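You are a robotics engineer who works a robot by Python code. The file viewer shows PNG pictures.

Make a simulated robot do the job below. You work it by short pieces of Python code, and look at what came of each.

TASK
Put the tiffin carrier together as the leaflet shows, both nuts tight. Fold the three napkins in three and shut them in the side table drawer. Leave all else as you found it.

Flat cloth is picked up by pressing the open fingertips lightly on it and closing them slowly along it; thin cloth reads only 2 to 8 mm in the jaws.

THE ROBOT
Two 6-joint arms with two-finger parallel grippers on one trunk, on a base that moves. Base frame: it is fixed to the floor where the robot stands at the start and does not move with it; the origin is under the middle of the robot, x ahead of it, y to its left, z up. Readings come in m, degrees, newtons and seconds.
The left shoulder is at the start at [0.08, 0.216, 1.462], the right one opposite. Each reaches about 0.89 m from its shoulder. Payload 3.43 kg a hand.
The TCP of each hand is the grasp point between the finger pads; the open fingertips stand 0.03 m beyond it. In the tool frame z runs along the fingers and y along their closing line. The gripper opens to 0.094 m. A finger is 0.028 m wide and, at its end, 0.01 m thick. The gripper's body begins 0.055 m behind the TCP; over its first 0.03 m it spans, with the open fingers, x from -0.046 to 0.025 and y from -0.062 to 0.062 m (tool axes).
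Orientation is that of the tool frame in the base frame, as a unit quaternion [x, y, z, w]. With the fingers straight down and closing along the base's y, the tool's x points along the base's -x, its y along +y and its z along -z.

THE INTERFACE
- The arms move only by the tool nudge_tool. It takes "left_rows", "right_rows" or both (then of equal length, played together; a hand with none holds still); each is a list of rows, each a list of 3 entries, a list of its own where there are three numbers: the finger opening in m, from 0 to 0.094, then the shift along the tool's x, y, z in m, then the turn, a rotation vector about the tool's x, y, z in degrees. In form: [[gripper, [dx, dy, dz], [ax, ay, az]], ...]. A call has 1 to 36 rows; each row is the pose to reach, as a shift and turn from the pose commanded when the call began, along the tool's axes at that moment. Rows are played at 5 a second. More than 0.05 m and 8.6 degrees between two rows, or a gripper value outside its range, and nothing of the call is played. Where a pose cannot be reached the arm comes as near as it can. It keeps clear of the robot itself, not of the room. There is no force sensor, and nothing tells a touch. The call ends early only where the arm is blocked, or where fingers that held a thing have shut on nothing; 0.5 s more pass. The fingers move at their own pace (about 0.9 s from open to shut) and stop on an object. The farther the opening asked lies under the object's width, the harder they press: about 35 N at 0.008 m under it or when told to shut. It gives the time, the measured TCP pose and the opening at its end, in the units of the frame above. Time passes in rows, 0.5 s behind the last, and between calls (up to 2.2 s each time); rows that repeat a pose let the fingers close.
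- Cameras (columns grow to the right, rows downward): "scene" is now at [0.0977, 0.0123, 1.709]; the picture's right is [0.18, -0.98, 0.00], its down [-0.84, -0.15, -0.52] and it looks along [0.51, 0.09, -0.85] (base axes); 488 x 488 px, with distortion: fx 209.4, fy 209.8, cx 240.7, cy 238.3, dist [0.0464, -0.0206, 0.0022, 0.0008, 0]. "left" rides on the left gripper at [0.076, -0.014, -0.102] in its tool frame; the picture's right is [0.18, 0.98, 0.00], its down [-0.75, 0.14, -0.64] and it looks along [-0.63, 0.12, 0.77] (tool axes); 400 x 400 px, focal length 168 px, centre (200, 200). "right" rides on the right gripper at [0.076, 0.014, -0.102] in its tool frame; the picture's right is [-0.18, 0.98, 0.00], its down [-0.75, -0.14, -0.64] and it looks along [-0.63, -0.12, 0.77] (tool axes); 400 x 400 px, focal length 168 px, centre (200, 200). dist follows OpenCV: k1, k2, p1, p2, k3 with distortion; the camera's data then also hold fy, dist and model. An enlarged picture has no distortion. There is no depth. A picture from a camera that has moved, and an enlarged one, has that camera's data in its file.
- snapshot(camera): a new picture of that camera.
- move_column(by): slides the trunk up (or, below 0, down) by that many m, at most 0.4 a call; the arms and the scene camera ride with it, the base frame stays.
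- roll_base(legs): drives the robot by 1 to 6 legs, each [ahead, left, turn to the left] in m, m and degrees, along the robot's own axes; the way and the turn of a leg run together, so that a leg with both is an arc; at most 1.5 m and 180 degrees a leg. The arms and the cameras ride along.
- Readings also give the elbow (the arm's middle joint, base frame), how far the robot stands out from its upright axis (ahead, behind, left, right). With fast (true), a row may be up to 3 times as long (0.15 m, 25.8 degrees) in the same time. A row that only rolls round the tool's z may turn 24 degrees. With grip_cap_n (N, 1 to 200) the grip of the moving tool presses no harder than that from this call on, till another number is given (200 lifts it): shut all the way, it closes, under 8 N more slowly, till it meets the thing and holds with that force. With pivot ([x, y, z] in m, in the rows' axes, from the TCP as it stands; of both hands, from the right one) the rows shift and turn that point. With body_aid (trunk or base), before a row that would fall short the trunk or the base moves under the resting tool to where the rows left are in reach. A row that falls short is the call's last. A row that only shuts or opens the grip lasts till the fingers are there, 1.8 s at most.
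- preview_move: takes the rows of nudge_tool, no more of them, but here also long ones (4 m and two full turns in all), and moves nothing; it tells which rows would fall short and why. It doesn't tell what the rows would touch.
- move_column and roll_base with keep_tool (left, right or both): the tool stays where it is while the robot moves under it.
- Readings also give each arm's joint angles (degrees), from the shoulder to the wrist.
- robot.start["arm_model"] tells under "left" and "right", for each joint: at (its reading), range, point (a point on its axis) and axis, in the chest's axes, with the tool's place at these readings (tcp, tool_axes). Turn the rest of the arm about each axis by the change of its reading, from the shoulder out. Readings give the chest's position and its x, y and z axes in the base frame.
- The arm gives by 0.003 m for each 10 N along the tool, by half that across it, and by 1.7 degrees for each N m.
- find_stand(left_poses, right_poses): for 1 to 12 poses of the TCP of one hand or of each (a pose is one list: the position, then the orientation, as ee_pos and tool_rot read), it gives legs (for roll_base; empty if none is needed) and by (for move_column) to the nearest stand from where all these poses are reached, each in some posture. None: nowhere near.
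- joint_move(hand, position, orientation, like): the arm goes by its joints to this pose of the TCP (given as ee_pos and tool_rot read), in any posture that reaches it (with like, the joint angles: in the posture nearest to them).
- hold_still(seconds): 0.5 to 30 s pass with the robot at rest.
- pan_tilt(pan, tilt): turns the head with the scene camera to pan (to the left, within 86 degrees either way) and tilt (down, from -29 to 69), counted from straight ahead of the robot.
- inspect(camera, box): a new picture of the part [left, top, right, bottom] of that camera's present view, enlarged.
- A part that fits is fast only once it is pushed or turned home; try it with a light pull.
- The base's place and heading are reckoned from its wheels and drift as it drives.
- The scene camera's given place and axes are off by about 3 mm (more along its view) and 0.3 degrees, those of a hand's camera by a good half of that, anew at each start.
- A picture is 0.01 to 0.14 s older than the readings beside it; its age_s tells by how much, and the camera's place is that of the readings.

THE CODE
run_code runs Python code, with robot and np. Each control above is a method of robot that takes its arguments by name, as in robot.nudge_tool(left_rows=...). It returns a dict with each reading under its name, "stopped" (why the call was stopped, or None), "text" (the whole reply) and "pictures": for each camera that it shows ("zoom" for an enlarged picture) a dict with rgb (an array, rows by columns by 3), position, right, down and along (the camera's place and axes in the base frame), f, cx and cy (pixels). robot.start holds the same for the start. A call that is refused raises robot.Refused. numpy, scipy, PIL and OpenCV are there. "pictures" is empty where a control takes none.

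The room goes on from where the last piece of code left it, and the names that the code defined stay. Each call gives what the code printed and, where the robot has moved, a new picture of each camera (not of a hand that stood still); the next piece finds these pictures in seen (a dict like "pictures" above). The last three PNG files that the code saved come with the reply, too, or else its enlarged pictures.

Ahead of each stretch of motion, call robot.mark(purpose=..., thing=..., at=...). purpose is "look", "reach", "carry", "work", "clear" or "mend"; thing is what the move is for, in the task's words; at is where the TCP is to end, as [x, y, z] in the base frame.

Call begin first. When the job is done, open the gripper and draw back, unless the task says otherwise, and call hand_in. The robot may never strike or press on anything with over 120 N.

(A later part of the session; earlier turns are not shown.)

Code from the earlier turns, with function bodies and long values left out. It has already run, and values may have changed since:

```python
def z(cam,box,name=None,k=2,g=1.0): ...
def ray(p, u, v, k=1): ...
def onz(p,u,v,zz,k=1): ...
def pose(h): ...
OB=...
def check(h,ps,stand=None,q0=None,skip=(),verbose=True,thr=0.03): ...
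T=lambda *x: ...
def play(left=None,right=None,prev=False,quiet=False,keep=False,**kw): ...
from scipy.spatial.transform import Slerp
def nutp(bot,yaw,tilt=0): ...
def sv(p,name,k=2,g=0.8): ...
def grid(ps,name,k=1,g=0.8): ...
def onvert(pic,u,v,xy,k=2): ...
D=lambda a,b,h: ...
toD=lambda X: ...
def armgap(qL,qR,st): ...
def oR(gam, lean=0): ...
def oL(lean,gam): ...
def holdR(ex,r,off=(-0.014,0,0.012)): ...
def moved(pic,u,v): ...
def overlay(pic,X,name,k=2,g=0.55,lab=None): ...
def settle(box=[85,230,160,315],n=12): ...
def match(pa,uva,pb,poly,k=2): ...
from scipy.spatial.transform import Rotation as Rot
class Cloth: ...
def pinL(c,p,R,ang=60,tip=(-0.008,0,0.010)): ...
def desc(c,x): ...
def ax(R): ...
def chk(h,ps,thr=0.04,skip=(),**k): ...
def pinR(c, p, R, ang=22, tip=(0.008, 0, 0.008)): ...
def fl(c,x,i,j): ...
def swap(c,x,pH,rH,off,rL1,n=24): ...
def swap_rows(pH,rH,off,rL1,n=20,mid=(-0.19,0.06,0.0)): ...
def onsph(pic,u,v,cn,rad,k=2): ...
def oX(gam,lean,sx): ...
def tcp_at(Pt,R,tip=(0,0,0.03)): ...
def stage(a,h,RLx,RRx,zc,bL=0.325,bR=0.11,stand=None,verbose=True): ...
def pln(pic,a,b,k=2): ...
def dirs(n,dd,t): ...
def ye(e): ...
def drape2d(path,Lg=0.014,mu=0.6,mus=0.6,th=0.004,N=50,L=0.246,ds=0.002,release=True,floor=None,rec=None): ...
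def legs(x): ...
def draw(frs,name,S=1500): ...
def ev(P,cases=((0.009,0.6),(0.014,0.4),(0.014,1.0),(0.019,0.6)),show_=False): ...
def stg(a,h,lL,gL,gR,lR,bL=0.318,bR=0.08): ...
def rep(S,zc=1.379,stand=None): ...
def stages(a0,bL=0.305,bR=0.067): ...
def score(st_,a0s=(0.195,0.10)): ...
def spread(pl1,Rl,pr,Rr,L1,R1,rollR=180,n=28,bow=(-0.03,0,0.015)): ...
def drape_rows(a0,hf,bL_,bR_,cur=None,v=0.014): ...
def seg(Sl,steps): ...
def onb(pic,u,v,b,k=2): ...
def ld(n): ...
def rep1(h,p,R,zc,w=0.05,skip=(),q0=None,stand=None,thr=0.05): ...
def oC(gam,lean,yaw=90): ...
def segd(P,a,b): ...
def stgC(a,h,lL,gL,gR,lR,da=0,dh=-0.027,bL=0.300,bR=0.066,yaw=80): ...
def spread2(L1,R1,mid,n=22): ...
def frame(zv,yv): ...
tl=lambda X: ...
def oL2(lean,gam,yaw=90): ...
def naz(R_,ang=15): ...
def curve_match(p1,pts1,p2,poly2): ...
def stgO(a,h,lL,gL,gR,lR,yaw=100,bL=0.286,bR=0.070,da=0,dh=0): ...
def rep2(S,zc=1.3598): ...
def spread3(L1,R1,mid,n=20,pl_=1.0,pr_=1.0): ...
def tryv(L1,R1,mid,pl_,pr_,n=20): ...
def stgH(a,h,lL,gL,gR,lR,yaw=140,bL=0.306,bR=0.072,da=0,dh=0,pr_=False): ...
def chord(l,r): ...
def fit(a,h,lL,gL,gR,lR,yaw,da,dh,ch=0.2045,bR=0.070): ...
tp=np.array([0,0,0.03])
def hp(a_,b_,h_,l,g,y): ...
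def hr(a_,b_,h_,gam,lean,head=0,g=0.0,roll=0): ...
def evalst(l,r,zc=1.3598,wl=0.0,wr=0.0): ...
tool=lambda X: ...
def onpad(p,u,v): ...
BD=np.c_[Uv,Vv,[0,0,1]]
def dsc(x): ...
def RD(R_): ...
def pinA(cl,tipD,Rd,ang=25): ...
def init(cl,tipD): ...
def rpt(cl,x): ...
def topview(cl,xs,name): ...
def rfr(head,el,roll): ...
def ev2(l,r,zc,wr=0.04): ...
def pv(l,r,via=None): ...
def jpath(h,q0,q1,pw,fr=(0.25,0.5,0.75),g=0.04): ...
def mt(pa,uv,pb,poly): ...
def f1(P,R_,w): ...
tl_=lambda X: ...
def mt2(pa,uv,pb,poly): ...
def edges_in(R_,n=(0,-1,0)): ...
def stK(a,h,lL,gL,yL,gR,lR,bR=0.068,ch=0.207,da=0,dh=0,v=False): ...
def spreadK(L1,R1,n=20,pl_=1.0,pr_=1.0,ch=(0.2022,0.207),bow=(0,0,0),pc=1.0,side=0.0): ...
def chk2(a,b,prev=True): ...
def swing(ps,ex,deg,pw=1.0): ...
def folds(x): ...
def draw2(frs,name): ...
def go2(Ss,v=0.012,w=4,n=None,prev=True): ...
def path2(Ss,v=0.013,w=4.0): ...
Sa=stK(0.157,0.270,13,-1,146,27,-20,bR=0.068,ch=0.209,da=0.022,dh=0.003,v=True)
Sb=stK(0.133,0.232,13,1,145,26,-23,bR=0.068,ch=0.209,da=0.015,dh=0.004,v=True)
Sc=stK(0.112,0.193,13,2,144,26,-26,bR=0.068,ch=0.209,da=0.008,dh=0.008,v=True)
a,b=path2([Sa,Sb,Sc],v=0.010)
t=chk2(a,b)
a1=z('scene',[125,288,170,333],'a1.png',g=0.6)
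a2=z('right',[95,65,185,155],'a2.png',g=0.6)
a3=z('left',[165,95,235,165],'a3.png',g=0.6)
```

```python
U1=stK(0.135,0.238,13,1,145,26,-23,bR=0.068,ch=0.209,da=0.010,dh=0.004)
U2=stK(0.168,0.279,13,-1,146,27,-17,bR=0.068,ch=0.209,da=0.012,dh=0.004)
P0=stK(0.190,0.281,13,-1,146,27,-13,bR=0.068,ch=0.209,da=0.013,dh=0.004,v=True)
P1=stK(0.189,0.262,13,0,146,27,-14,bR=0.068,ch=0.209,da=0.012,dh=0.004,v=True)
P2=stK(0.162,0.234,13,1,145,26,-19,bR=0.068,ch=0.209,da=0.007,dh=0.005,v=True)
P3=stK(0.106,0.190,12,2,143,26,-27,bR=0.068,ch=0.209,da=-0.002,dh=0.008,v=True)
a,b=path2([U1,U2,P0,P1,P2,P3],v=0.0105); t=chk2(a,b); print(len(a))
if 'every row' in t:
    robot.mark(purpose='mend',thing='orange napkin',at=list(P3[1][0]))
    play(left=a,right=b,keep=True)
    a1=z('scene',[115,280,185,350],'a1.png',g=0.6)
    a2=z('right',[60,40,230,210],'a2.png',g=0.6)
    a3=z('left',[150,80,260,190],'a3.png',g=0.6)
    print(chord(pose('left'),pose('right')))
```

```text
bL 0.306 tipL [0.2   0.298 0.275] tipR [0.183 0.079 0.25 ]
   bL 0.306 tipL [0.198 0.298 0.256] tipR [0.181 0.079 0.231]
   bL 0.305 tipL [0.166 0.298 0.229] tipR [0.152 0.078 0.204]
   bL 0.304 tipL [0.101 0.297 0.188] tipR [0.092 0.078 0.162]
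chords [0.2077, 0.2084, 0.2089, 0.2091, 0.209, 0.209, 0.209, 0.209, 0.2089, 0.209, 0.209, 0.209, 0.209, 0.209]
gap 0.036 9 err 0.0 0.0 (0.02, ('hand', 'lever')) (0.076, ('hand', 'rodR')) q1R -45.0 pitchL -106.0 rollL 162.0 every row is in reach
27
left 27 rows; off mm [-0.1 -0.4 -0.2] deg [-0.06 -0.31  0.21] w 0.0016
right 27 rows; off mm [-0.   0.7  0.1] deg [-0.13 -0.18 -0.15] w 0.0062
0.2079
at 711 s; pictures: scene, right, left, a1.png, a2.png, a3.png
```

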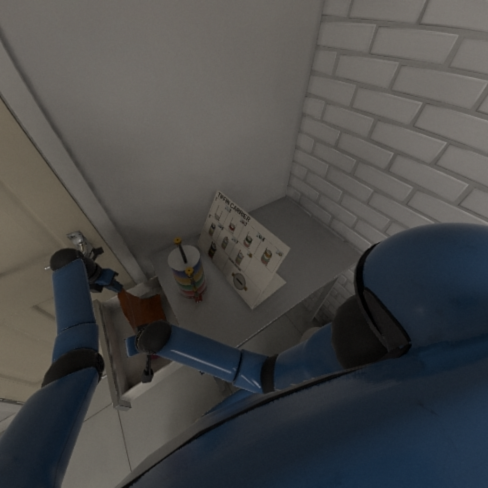

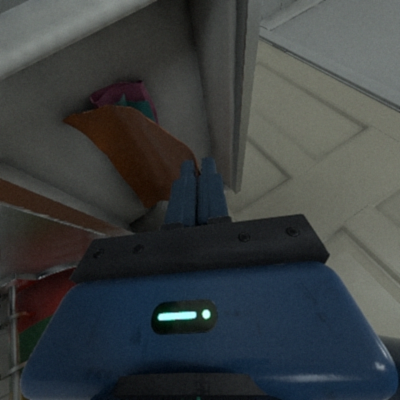

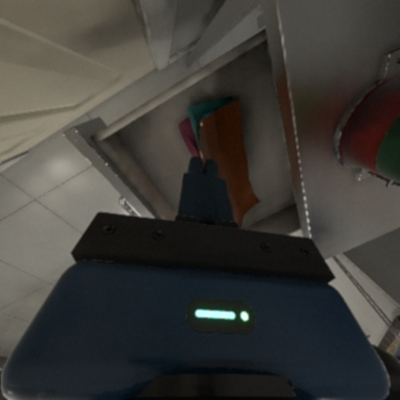

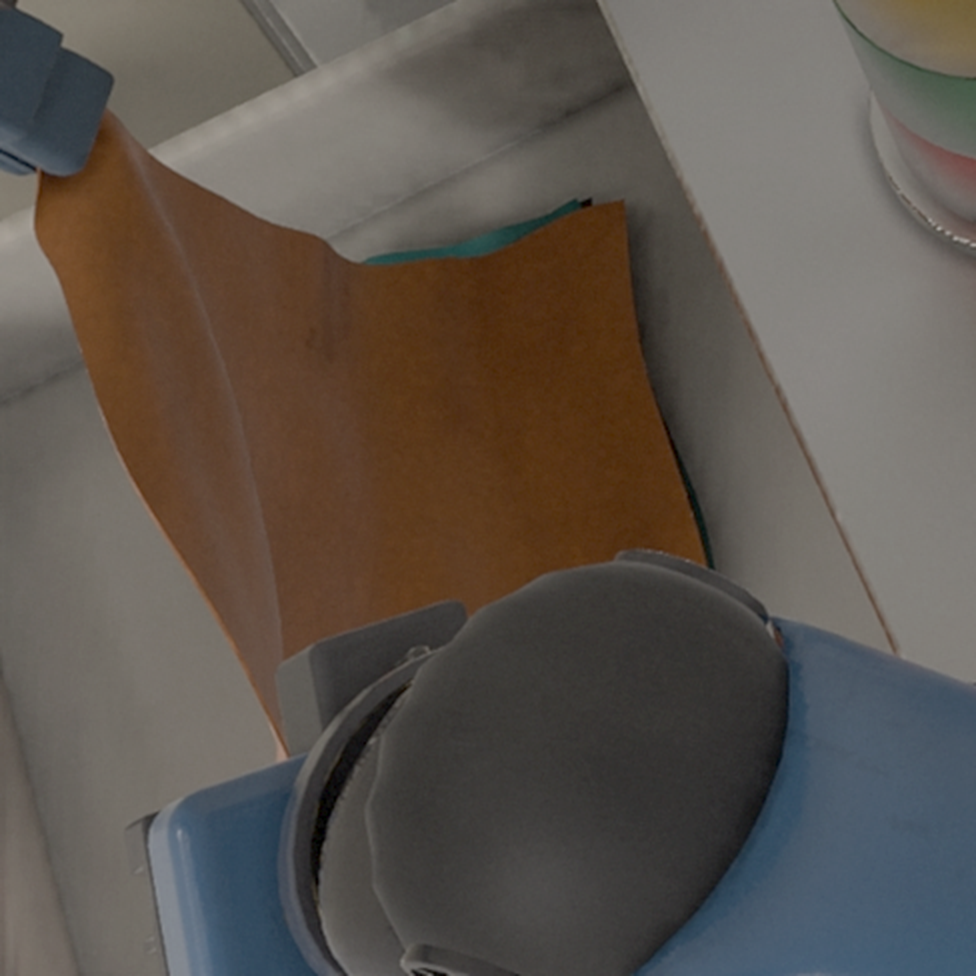

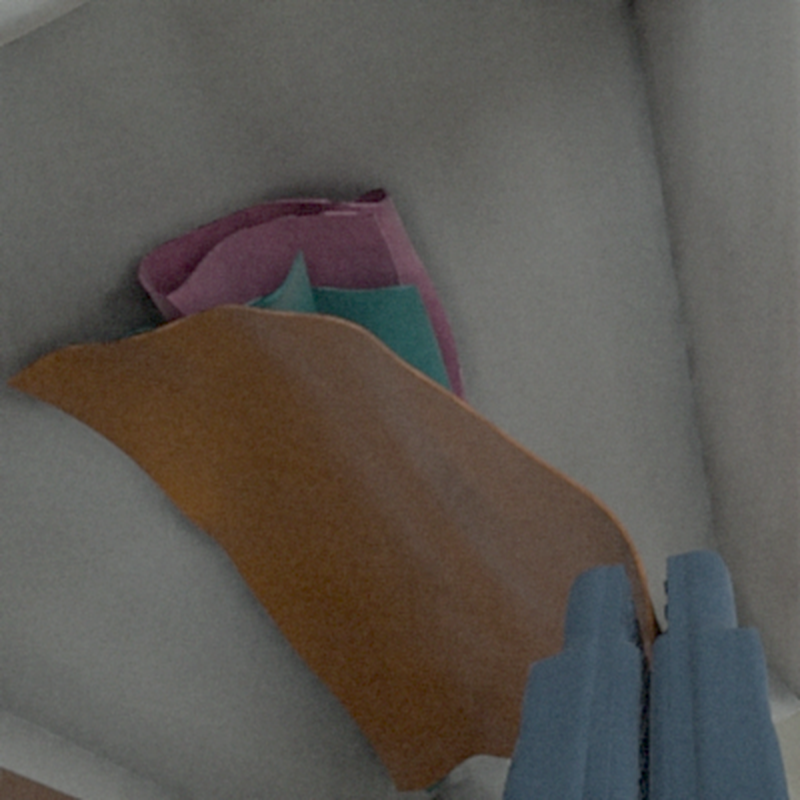

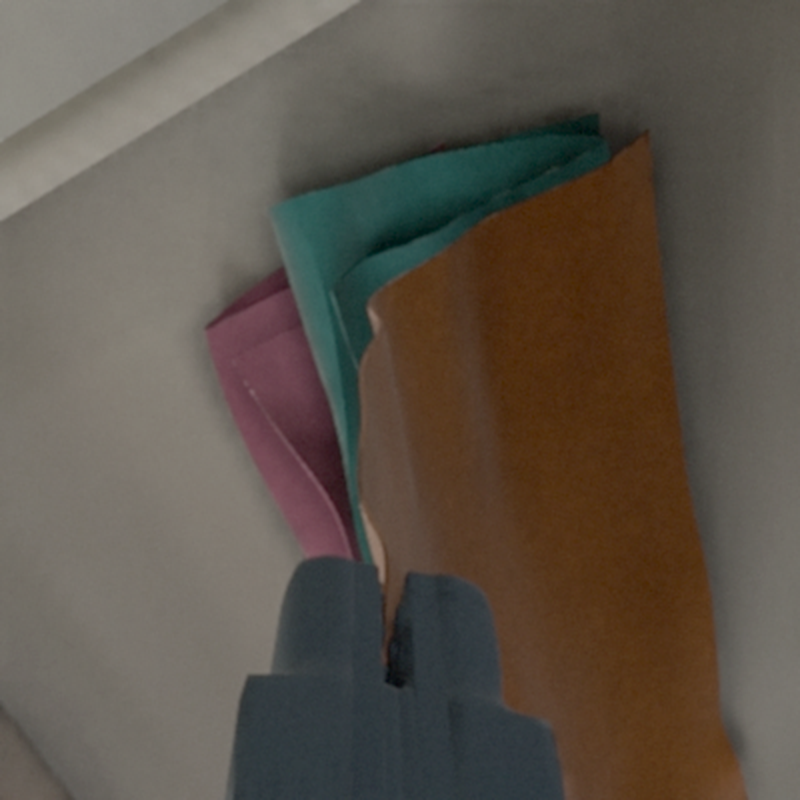

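```python
for nm,obs in (('K1',[(a1,624,200),(a3,648,129)]),('knee',[(a1,470,258),(a3,490,217)]),('knee2',[(a1,355,263),(a3,370,297)])):
    X,e=T(*obs); print(nm,toD(X),np.round(e,4))
for h_ in (0.008,0.02,0.03):
    print(h_,'K2',toD(onz(a2,8,382,0.70+h_,2)),'contact',toD(onz(a2,220,306,0.70+h_,2)),'edge',toD(onz(a2,130,458,0.70+h_,2)),toD(onz(a2,225,548,0.70+h_,2)),toD(onz(a2,330,690,0.70+h_,2)))
def onbp(p,u,v,b_):
    o,d=ray(p,u,v,2); o=toD(o); d=BD.T@d; return o+d*(b_-o[1])/d[1]
print([onbp(a2,u,v,0.068).round(3) for u,v in [(220,306),(290,312),(355,325),(400,362),(500,428),(590,490),(630,545)]])
print([onbp(a1,u,v,0.306).round(3) for u,v in [(470,258),(410,262),(355,263),(325,238),(280,226),(200,185),(140,145)]])
```

```text
K1 [0.2114 0.3028 0.0217] [0.0029 0.0029]
knee [0.1667 0.3047 0.0329] [0.0002 0.0002]
knee2 [0.1361 0.3079 0.0541] [0.0023 0.0023]
0.008 K2 [0.1903 0.067  0.008 ] contact [0.1368 0.0751 0.008 ] edge [0.1829 0.0979 0.008 ] [0.1829 0.1385 0.008 ] [0.1962 0.2238 0.008 ]
0.02 K2 [0.1866 0.0612 0.02  ] contact [0.1359 0.0689 0.02  ] edge [0.1797 0.0905 0.02  ] [0.1796 0.1291 0.02  ] [0.1922 0.21   0.02  ]
0.03 K2 [0.1836 0.0564 0.03  ] contact [0.1351 0.0638 0.03  ] edge [0.1769 0.0844 0.03  ] [0.1769 0.1212 0.03  ] [0.1889 0.1985 0.03  ]
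[array([0.136, 0.068, 0.022]), array([0.122, 0.068, 0.038]), array([0.111, 0.068, 0.055]), array([0.107, 0.068, 0.074]), array([0.098, 0.068, 0.108]), array([0.091, 0.068, 0.135]), array([0.092, 0.068, 0.151])]
[array([0.166, 0.306, 0.031]), array([0.151, 0.306, 0.044]), array([0.139, 0.306, 0.058]), array([0.137, 0.306, 0.077]), array([0.129, 0.306, 0.094]), array([0.119, 0.306, 0.13 ]), array([0.114, 0.306, 0.159])]
at 711 s; pictures: none, as the robot has not moved
```

```python
frs=[]
base=[(0.185,0.256),(0.15,0.215),(0.10,0.172)]
for tail in ([(0.112,0.163),(0.16,0.132),(0.192,0.092),(0.19,0.072),(0.165,0.052),(0.125,0.04)],
             [(0.112,0.163),(0.165,0.135),(0.19,0.105),(0.19,0.078),(0.165,0.054),(0.125,0.04)],
             [(0.112,0.163),(0.16,0.132),(0.203,0.088),(0.19,0.064),(0.16,0.052),(0.125,0.045)]):
    for Lg in (0.014,0.009):
        fr=drape2d(base+tail,Lg=Lg,mu=0.4,mus=0.4); print(Lg,folds(fr[-2]),'|',folds(fr[-1]))
    frs.append(fr)
draw2(frs,'m.png')
```

```text
0.014 edge 0.188 f1 0.107 (s 0.35) f2 0.182 (s 0.67) end 0.125,0.040 top 0.040 | edge 0.188 f1 0.107 (s 0.35) f2 0.181 (s 0.67) end 0.114,0.008 top 0.018
0.009 edge 0.188 f1 0.093 (s 0.39) f2 0.176 (s 0.73) end 0.125,0.040 top 0.040 | edge 0.188 f1 0.094 (s 0.39) f2 0.175 (s 0.73) end 0.115,0.005 top 0.010
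0.014 edge 0.188 f1 0.110 (s 0.33) f2 0.185 (s 0.67) end 0.125,0.040 top 0.040 | edge 0.188 f1 0.112 (s 0.33) f2 0.187 (s 0.67) end 0.111,0.005 top 0.017
0.009 edge 0.187 f1 0.103 (s 0.35) f2 0.176 (s 0.73) end 0.125,0.040 top 0.040 | edge 0.186 f1 0.103 (s 0.35) f2 0.171 (s 0.73) end 0.116,0.001 top 0.012
0.014 edge 0.188 f1 0.108 (s 0.35) f2 0.181 (s 0.67) end 0.125,0.045 top 0.045 | edge 0.188 f1 0.106 (s 0.35) f2 0.180 (s 0.67) end 0.110,0.008 top 0.019
0.009 edge 0.188 f1 0.098 (s 0.37) f2 0.178 (s 0.69) end 0.125,0.045 top 0.045 | edge 0.188 f1 0.101 (s 0.37) f2 0.179 (s 0.69) end 0.111,0.012 top 0.012
at 711 s; pictures: m.png
```

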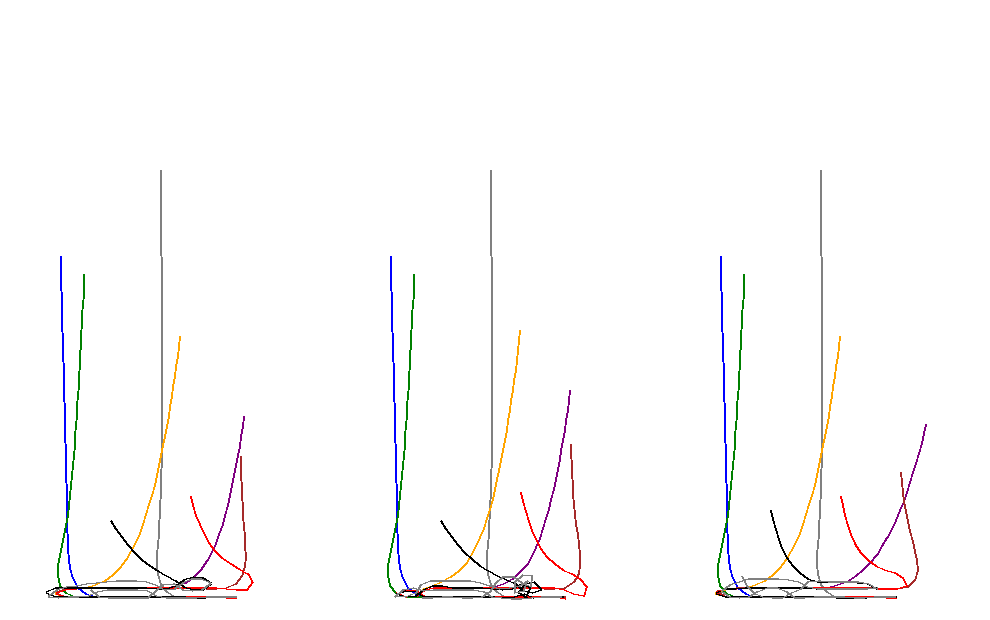

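```python
Q1=stK(0.120,0.180,12,2,144,26,-24,bR=0.068,ch=0.209,da=0.002,dh=0.011,v=True)
Q2=stK(0.166,0.152,11,2,147,26,-16,bR=0.068,ch=0.209,da=0.014,dh=0.012,v=True)
Q3=stK(0.197,0.116,12,3,150,26,-9,bR=0.068,ch=0.209,da=0.015,dh=0.012,v=True)
a,b=path2([Q1,Q2,Q3],v=0.010); t=chk2(a,b); print(len(a))
if 'every row' in t:
    robot.mark(purpose='work',thing='orange napkin',at=list(Q3[1][0]))
    play(left=a,right=b,keep=True)
    a1=z('scene',[120,280,190,365],'a1.png',g=0.6)
    a2=z('right',[100,30,290,220],'a2.png',g=0.6)
    a3=z('left',[120,90,250,220],'a3.png',g=0.6)
    print(chord(pose('left'),pose('right')))
```

```text
bL 0.305 tipL [0.119 0.298 0.181] tipR [0.107 0.078 0.151]
   bL 0.306 tipL [0.177 0.299 0.154] tipR [0.157 0.078 0.121]
   bL 0.306 tipL [0.21  0.299 0.118] tipR [0.192 0.078 0.085]
chords [0.2083, 0.2091, 0.2093, 0.2092, 0.209, 0.209, 0.209, 0.209]
gap 0.062 0 err 0.0 0.0 (0.015, ('hand', 'table')) (0.022, ('hand', 'table')) q1R -45.0 pitchL -95.0 rollL 162.0 every row is in reach
15
left 15 rows; off mm [-0.5 -0.3 -0.1] deg [-0.28 -0.04  0.12] w 0.0016
right 15 rows; off mm [-0.3  0.8  0.4] deg [-0.17 -0.15 -0.33] w 0.0062
0.2078
at 714 s; pictures: scene, right, left, a1.png, a2.png, a3.png
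```

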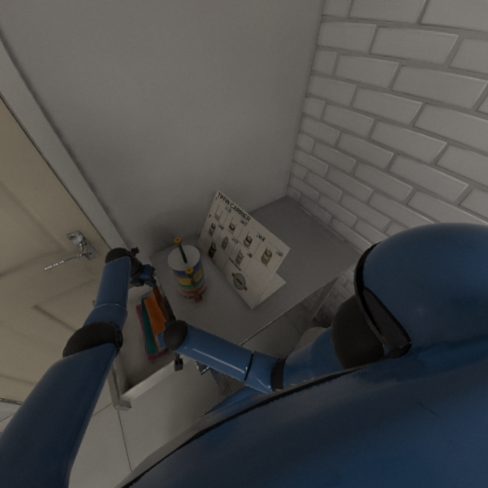

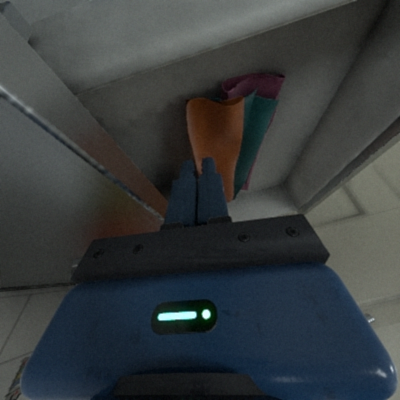

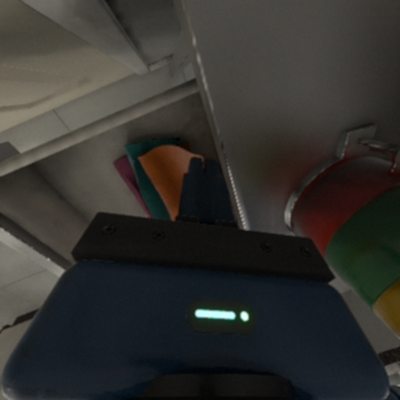

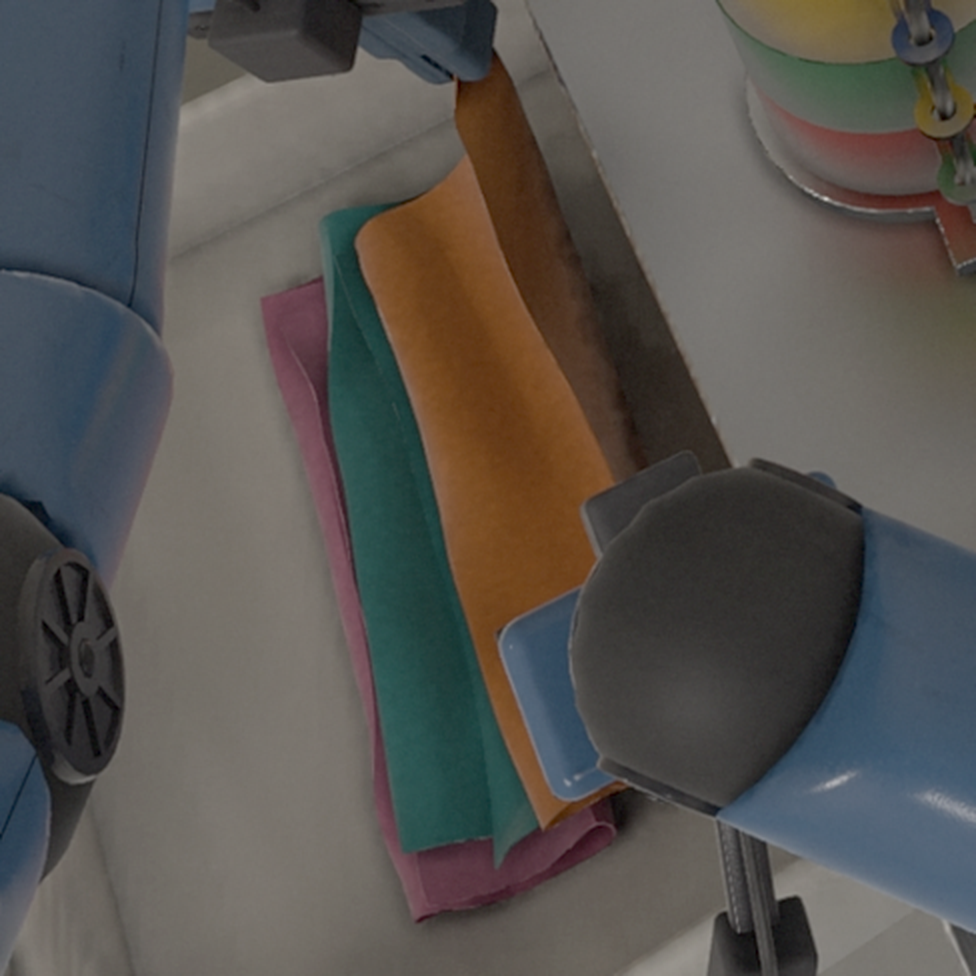

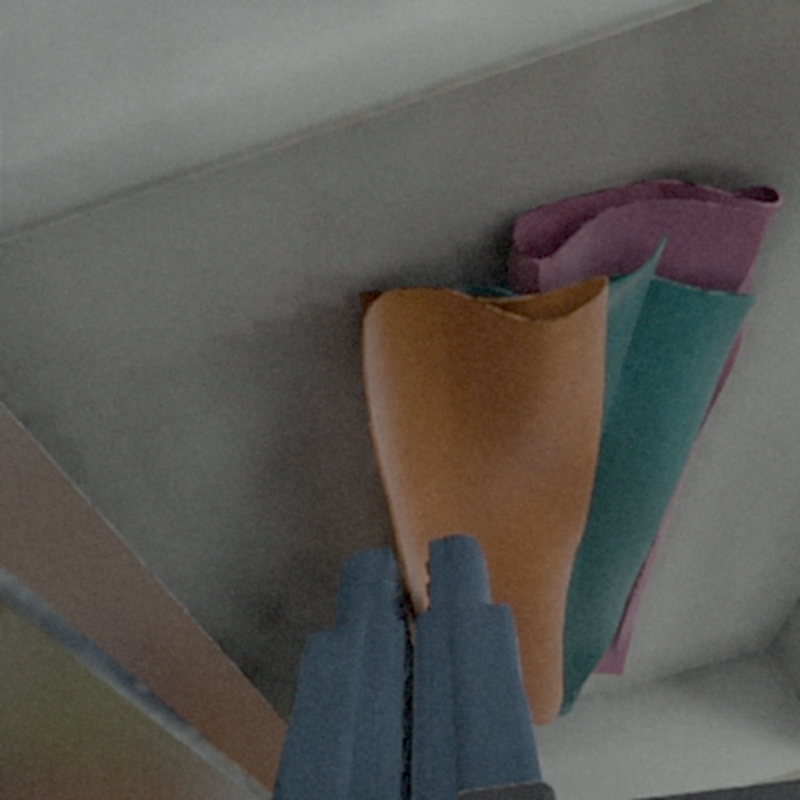

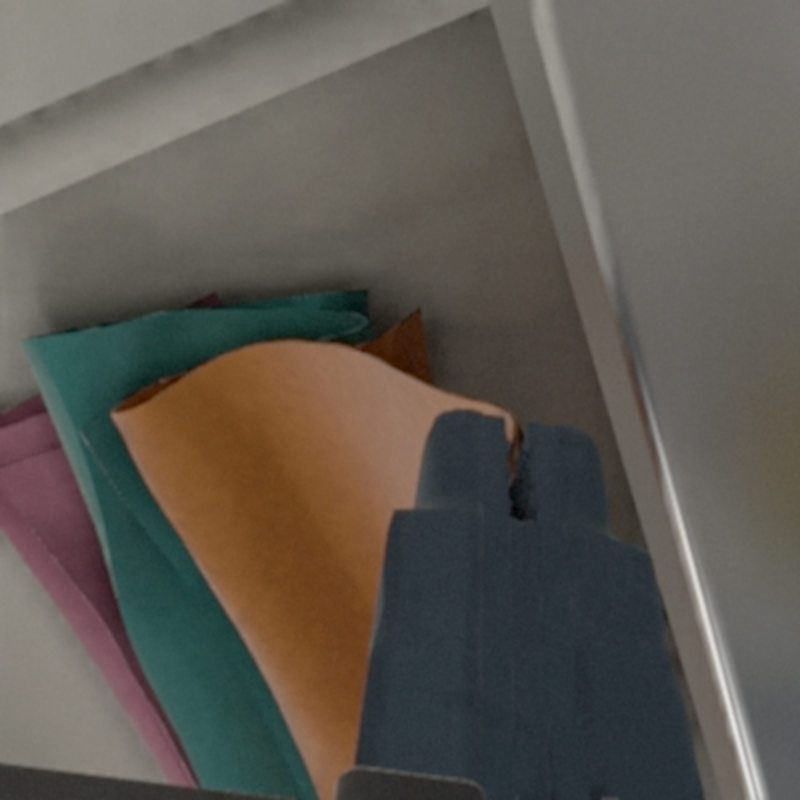

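```python
for nm,obs in (('F1near',[(a1,543,828),(a2,607,278)]),('F1far',[(a1,357,240),(a3,113,412)])):
    X,e=T(*obs); print(nm,toD(X),np.round(e,4))
for h_ in (0.008,0.02,0.03):
    print(h_,'K2',toD(onz(a2,362,293,0.70+h_,2)),'F1n',toD(onz(a2,607,278,0.70+h_,2)),'K1',toD(onz(a3,419,307,0.70+h_,2)))
print([onbp(a2,u,v,0.066).round(3) for u,v in [(607,280),(585,305),(540,320),(490,303),(440,290),(395,290),(370,308),(364,350),(375,440),(398,545)]])
print([onbp(a1,u,v,0.307).round(3) for u,v in [(357,240),(375,217),(410,200),(445,178),(467,155)]])
print([onbp(a3,u,v,0.307).round(3) for u,v in [(113,412),(170,385),(230,350),(280,340),(350,348),(430,387),(500,407)]])
```

```text
F1near [0.1319 0.0696 0.0213] [0.0009 0.0009]
F1far [0.1429 0.309  0.0279] [0.0009 0.0009]
0.008 K2 [0.1867 0.0629 0.008 ] F1n [0.1258 0.0793 0.008 ] K1 [0.2116 0.2992 0.008 ]
0.02 K2 [0.187  0.0548 0.02  ] F1n [0.1307 0.07   0.02  ] K1 [0.2113 0.3024 0.02  ]
0.03 K2 [0.1874 0.0481 0.03  ] F1n [0.1347 0.0623 0.03  ] K1 [0.211 0.305 0.03 ]
[array([0.133, 0.066, 0.026]), array([0.14 , 0.066, 0.031]), array([0.15 , 0.066, 0.032]), array([0.159, 0.066, 0.021]), array([0.169, 0.066, 0.011]), array([0.179, 0.066, 0.006]), array([0.186, 0.066, 0.01 ]), array([0.19 , 0.066, 0.023]), array([0.193, 0.066, 0.051]), array([0.195, 0.066, 0.08 ])]
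[array([0.144, 0.307, 0.03 ]), array([0.154, 0.307, 0.039]), array([0.167, 0.307, 0.038]), array([0.182, 0.307, 0.041]), array([0.193, 0.307, 0.048])]
[array([0.14 , 0.307, 0.02 ]), array([0.153, 0.307, 0.017]), array([0.168, 0.307, 0.009]), array([0.18 , 0.307, 0.018]), array([0.195, 0.307, 0.045]), array([0.206, 0.307, 0.085]), array([0.215, 0.307, 0.105])]
at 714 s; pictures: none, as the robot has not moved
```

```python
Q4=stK(0.205,0.100,18,5,154,26,2,bR=0.067,ch=0.209,da=0.005,dh=0.008,v=True)
Q5=stK(0.198,0.088,24,8,159,26,9,bR=0.067,ch=0.209,da=0.004,dh=0.003,v=True)
Q6=stK(0.176,0.080,28,10,163,27,11,bR=0.067,ch=0.209,da=0.006,dh=-0.002,v=True)
Q7=stK(0.146,0.074,31,11,165,28,9,bR=0.067,ch=0.209,da=0.010,dh=-0.007,v=True)
for S in (Q4,Q5,Q6,Q7): print(*evalst(*S)[1:2],*evalst(*S)[3:])
a,b=path2([Q4,Q5,Q6,Q7],v=0.008,w=3.5); t=chk2(a,b); print(len(a))
check('left',a);check('right',b);
tb=OB['table']; print(toD(tb[0]-tb[1][:,0]*tb[2][0]),tb[0][2]+tb[2][2])
```

```text
bL 0.305 tipL [0.209 0.298 0.098] tipR [0.206 0.077 0.068]
   bL 0.305 tipL [0.203 0.298 0.08 ] tipR [0.203 0.077 0.057]
   bL 0.305 tipL [0.185 0.298 0.068] tipR [0.182 0.078 0.049]
   bL 0.304 tipL [0.159 0.297 0.057] tipR [0.151 0.078 0.043]
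2.2899831224228165e-11 1.100691719186141e-08 0.077 0.016 rhand-table
7.891705285565308e-13 1.4136866349508577e-13 0.062 0.01 rhand-table
1.455813684185674e-11 2.378762949797683e-11 0.055 0.021 rhand-table
2.2549927863590052e-08 4.1935630679169003e-10 0.058 0.032 rhand-dnear
chords [0.2081, 0.2089, 0.209, 0.209, 0.209, 0.209, 0.209]
gap 0.053 9 err 0.0 0.0 (0.016, ('hand', 'table')) (0.008, ('hand', 'table')) q1R -52.0 pitchL -74.0 rollL 162.0 every row is in reach
14
left 14 rows, ik err 0.0 q end [  1.  40.   0.  28.  35. -59. 155.] min [-10.  40.   0.  28.  12. -74. 155.] max [  1.  46.   0.  34.  35. -59. 162.] step 3.0
   near: {('hand', 'table'): (0.016, 1)}
right 14 rows, ik err 0.0 q end [-52.  13.   0.  71. -28. -73.  52.] min [-52.   2.   0.  71. -28. -77.  41.] max [-41.  13.   0.  93. -11. -71.  52.] step 3.0
   near: {('hand', 'table'): (0.008, 6)}
[0.2399 0.1758 0.105 ] 0.8190000000000001
at 714 s; pictures: scene
```

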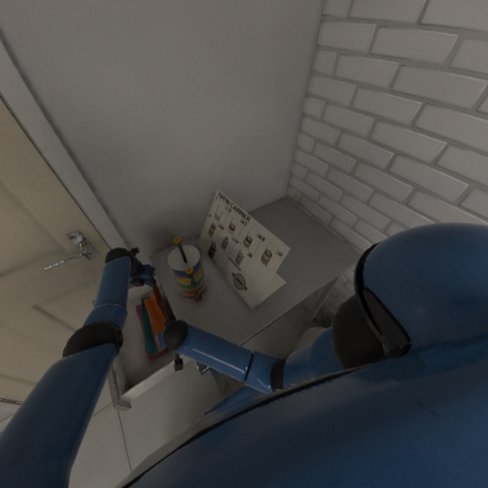

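```python
Q5=stK(0.198,0.091,24,8,159,26,9,bR=0.067,ch=0.209,da=0.004,dh=0.000)
Q6=stK(0.174,0.081,28,10,163,27,11,bR=0.067,ch=0.209,da=0.007,dh=-0.003)
a,b=path2([Q4,Q5,Q6],v=0.008,w=3.5); t=chk2(a,b); print(len(a))
if 'every row' in t:
    robot.mark(purpose='work',thing='orange napkin',at=list(Q6[1][0]))
    play(left=a,right=b,keep=True)
    a1=z('scene',[125,285,190,365],'a1.png',g=0.6)
    a2=z('right',[120,70,290,240],'a2.png',g=0.6)
    a3=z('left',[130,100,250,220],'a3.png',g=0.6)
    print(chord(pose('left'),pose('right')))
```

```text
chords [0.2081, 0.2089, 0.209, 0.209, 0.209]
gap 0.052 9 err 0.0 0.0 (0.016, ('hand', 'table')) (0.011, ('hand', 'table')) q1R -50.0 pitchL -74.0 rollL 162.0 every row is in reach
10
left 10 rows; off mm [-0.1 -0.5 -0.4] deg [ 0.07 -0.13 -0.04] w 0.0016
right 10 rows; off mm [0.6 1.6 0.2] deg [-0.27  0.16 -0.32] w 0.0062
0.2071
at 717 s; pictures: scene, right, left, a1.png, a2.png, a3.png
```

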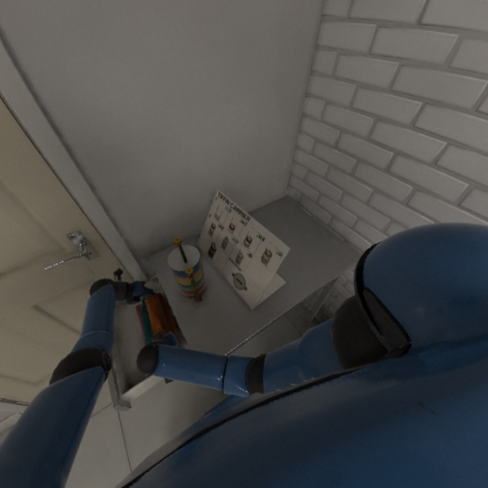

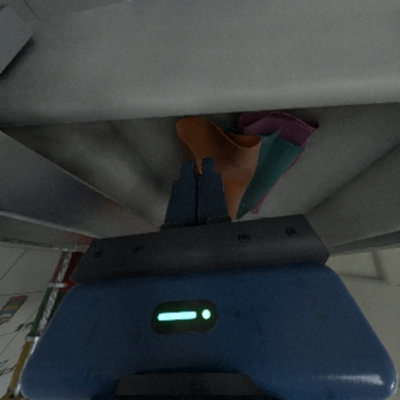

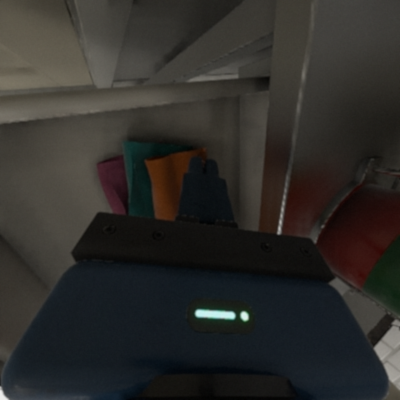

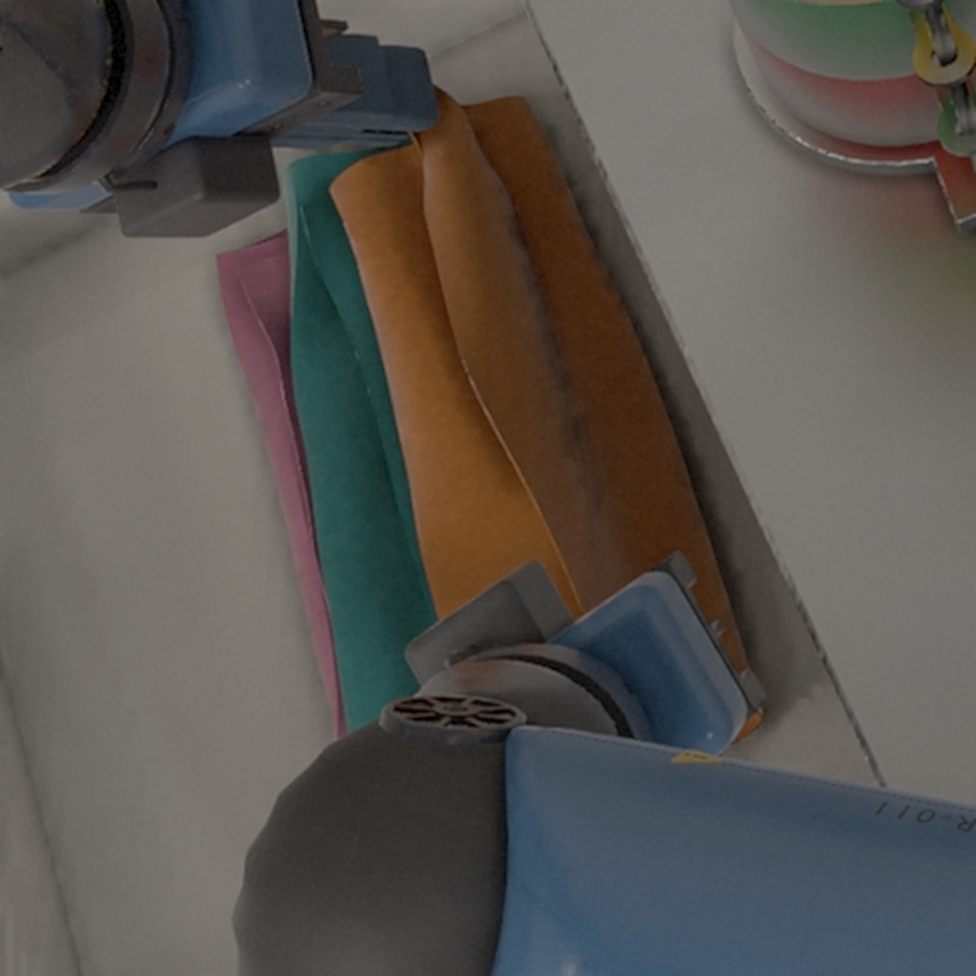

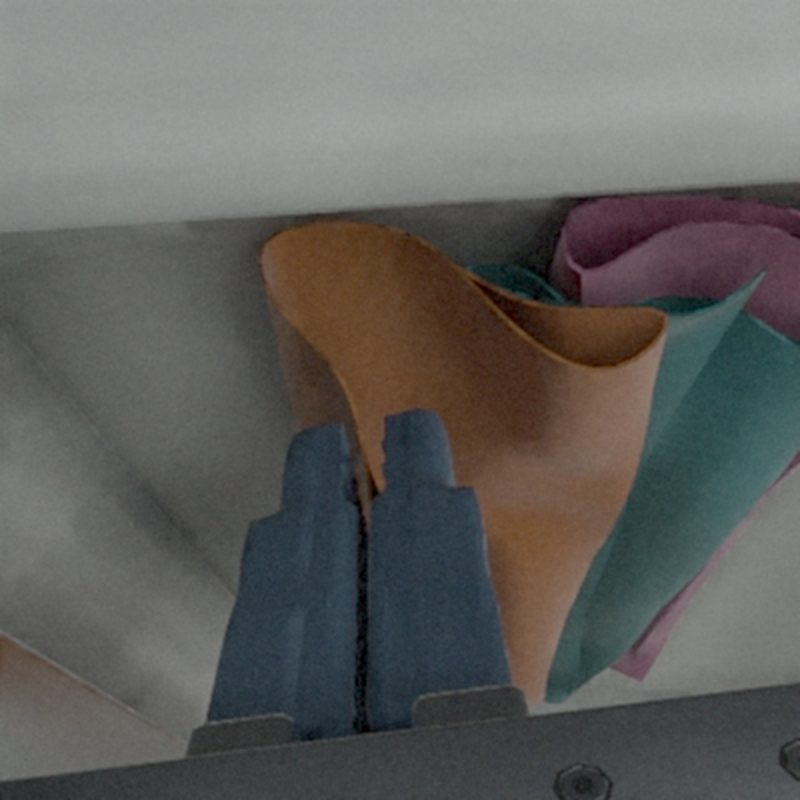

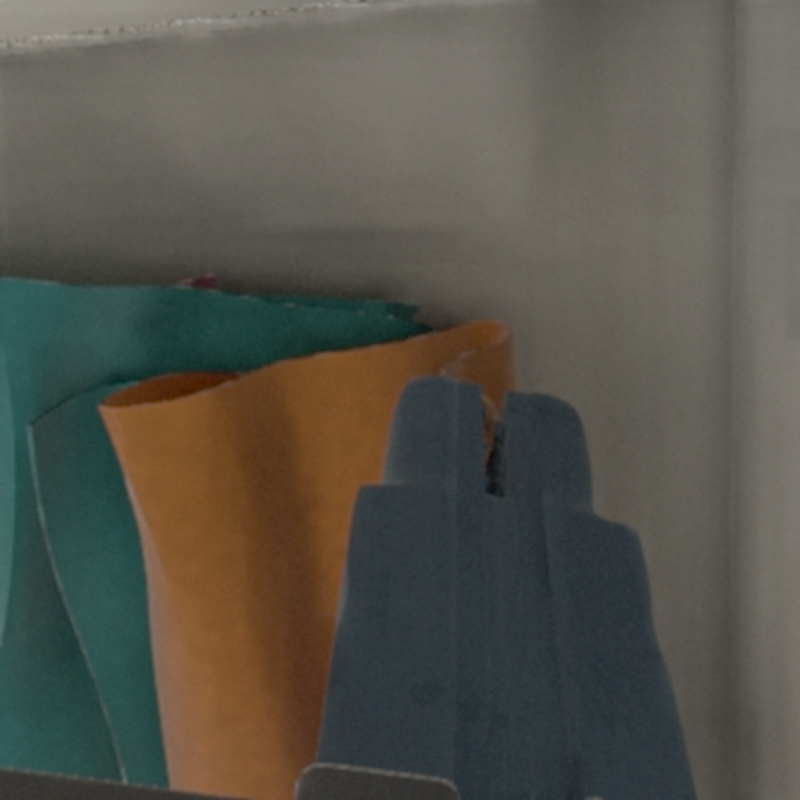

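```python
for nm,obs in (('F2near',[(a1,762,718),(a2,262,258)]),('F2far',[(a1,526,98),(a3,508,327)]),('dip',[(a1,468,107),(a3,445,372)]),('F1far',[(a1,330,188),(a3,100,407)])):
    X,e=T(*obs); print(nm,toD(X),np.round(e,4))
Pn=np.array([onbp(a2,u,v,0.066) for u,v in [(666,320),(640,352),(600,365),(550,352),(510,318),(465,268),(400,230),(330,222),(280,234),(262,262),(275,305),(310,345),(342,385),(357,430)]]); print(Pn.round(3)[:,[0,2]].T); print(np.r_[0,np.cumsum(np.linalg.norm(np.diff(Pn,axis=0),axis=1))].round(3))
```

```text
F2near [0.2067 0.0602 0.0109] [0.0014 0.0014]
F2far [0.2173 0.3053 0.0228] [0.0027 0.0027]
dip [0.1986 0.3044 0.0365] [0.0031 0.0031]
F1far [0.146  0.3083 0.0271] [0.0019 0.0019]
[[ 0.131  0.136  0.142  0.151  0.158  0.167  0.18   0.195  0.205  0.208  0.203  0.195  0.188  0.184]
 [ 0.026  0.032  0.035  0.032  0.024  0.011  0.001 -0.003 -0.     0.007  0.018  0.029  0.038  0.048]]
[0.    0.008 0.015 0.024 0.035 0.05  0.068 0.083 0.093 0.101 0.113 0.126 0.138 0.149]
at 717 s; pictures: none, as the robot has not moved
```

```python
Q7=stK(0.149,0.076,33,11,165,28,12,bR=0.067,ch=0.2065,da=0.007,dh=-0.012,v=True)
a,b=path2([Q7],v=0.007,w=3.5); t=chk2(a,b); print(len(a))
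if 'every row' in t:
    robot.mark(purpose='work',thing='orange napkin',at=list(Q7[1][0]))
    play(left=a,right=b,keep=True)
    a1=z('scene',[125,285,190,365],'a1.png',g=0.6)
    a2=z('right',[120,70,290,240],'a2.png',g=0.6)
    a3=z('left',[130,100,250,220],'a3.png',g=0.6)
    print(chord(pose('left'),pose('right')))
```

```text
bL 0.301 tipL [0.16  0.294 0.054] tipR [0.156 0.078 0.045]
chords [0.207, 0.2067, 0.2065]
gap 0.05 0 err 0.0 0.0 (0.051, ('hand', 'dfar')) (0.025, ('hand', 'table')) q1R -53.0 pitchL -61.0 rollL 159.0 every row is in reach
6
left 6 rows; off mm [-0.6  0.2  0.3] deg [ 0.01  0.06 -0.  ] w 0.0016
right 6 rows; off mm [ 0.1  0.4 -0.4] deg [ 0.09  0.12 -0.04] w 0.0062
0.2062
at 719 s; pictures: scene, right, left, a1.png, a2.png, a3.png
```

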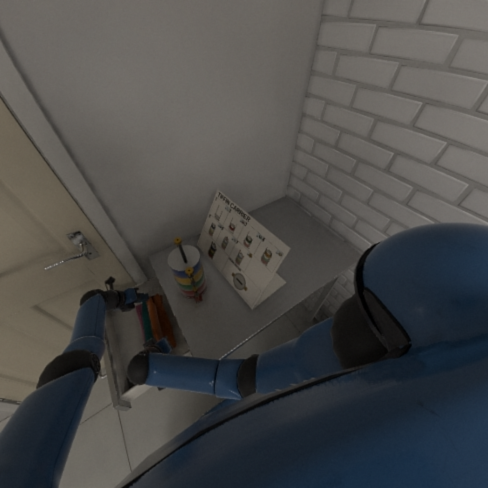

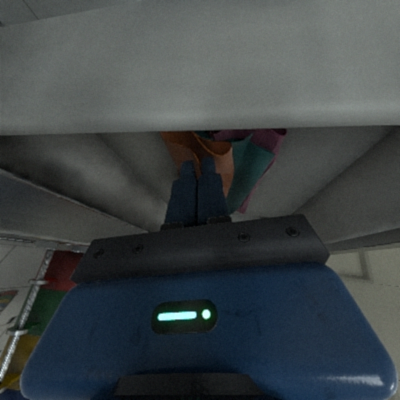

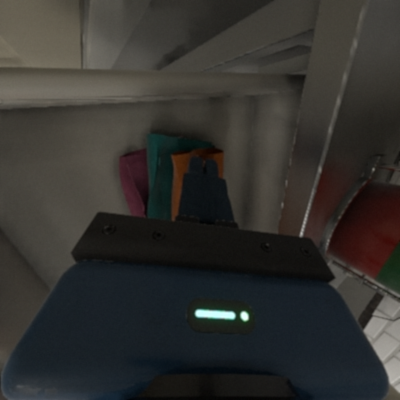

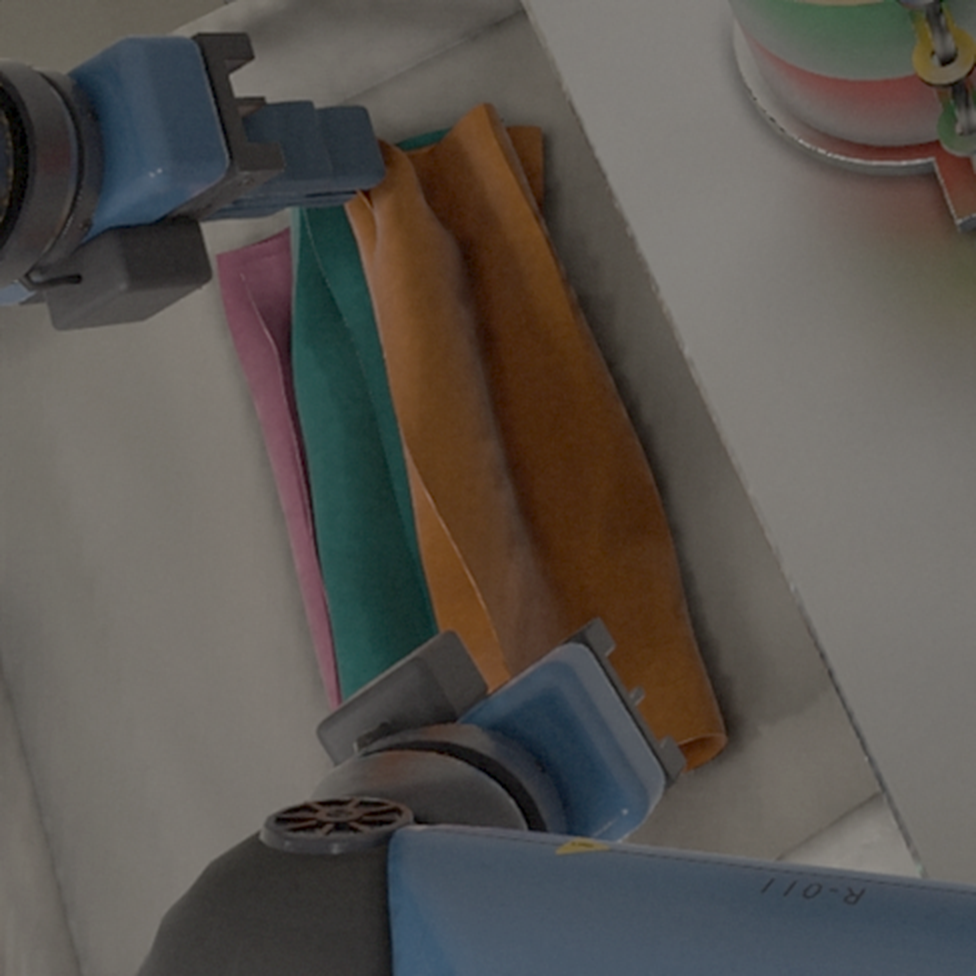

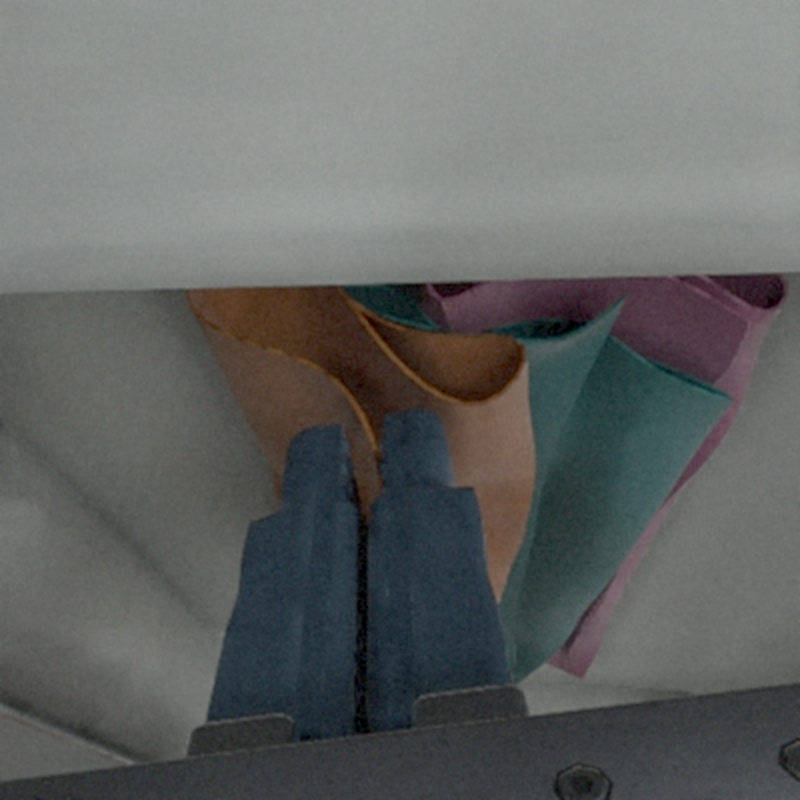

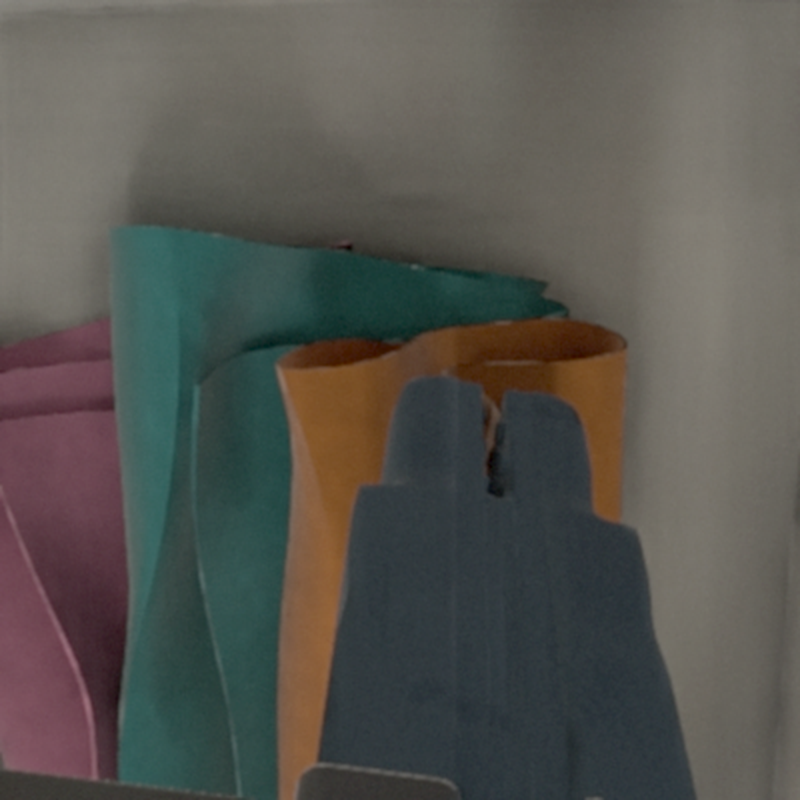

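```python
pl,Rl=Q7[0][0],Q7[0][1]; pr,Rr=Q7[1][0],Q7[1][1]
dv=lambda a_,b_,h_:BD@np.array([a_,b_,h_])
Ls=[(0,0,0.001,0.012),(0,0,0.002,0.02),(-0.001,0,0.003,0.022),(-0.005,0.001,0.006,0.022),(-0.012,0.001,0.012,0.022),(-0.02,0,0.022,0.022),(-0.028,-0.002,0.035,0.022),(-0.035,-0.005,0.05,0.022),(-0.039,-0.008,0.06,0.022),(-0.04,-0.009,0.064,0.022)]
Rs=[(0,0,0.002,0.014),(0,0,0.004,0.02),(-0.001,0,0.006,0.022),(-0.005,-0.001,0.011,0.022),(-0.011,-0.003,0.018,0.022),(-0.017,-0.006,0.028,0.022),(-0.019,-0.011,0.042,0.022),(-0.013,-0.018,0.062,0.022),(-0.002,-0.024,0.082,0.022),(0.003,-0.027,0.09,0.022)]
sl=Slerp([0,1],Rot.concatenate([Rr,oR(28,-2)])); fr_=[0,0,0,0,0.05,0.15,0.35,0.62,0.9,1]
a=[(pl+dv(*x[:3]),Rl,x[3]) for x in Ls]; b=[(pr+Rr.apply(tp)+dv(*x[:3])-sl(f_).apply(tp),sl(f_),x[3]) for x,f_ in zip(Rs,fr_)]
t=chk2(a,b)
if 'every row' in t:
    robot.mark(purpose='clear',thing='orange napkin',at=list(b[-1][0]))
    play(left=a,right=b)
    a1=z('scene',[125,285,190,365],'a1.png',g=0.6)
    a2=z('right',[90,40,290,240],'a2.png',g=0.6)
    a3=z('left',[150,90,290,230],'a3.png',g=0.6)
```

```text
gap 0.027 6 err 0.0 0.0 (0.044, ('hand', 'lever')) (0.033, ('hand', 'dnear')) q1R -54.0 pitchL -77.0 rollL 161.0 every row is in reach
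left 10 rows; off mm [-1.1  0.6 -0.3] deg [ 0.2  -0.05  0.2 ] w 0.0218
right 10 rows; off mm [-0.2 -0.5  0.6] deg [0.05 0.29 0.18] w 0.0222
at 724 s; pictures: scene, right, left, a1.png, a2.png, a3.png
```

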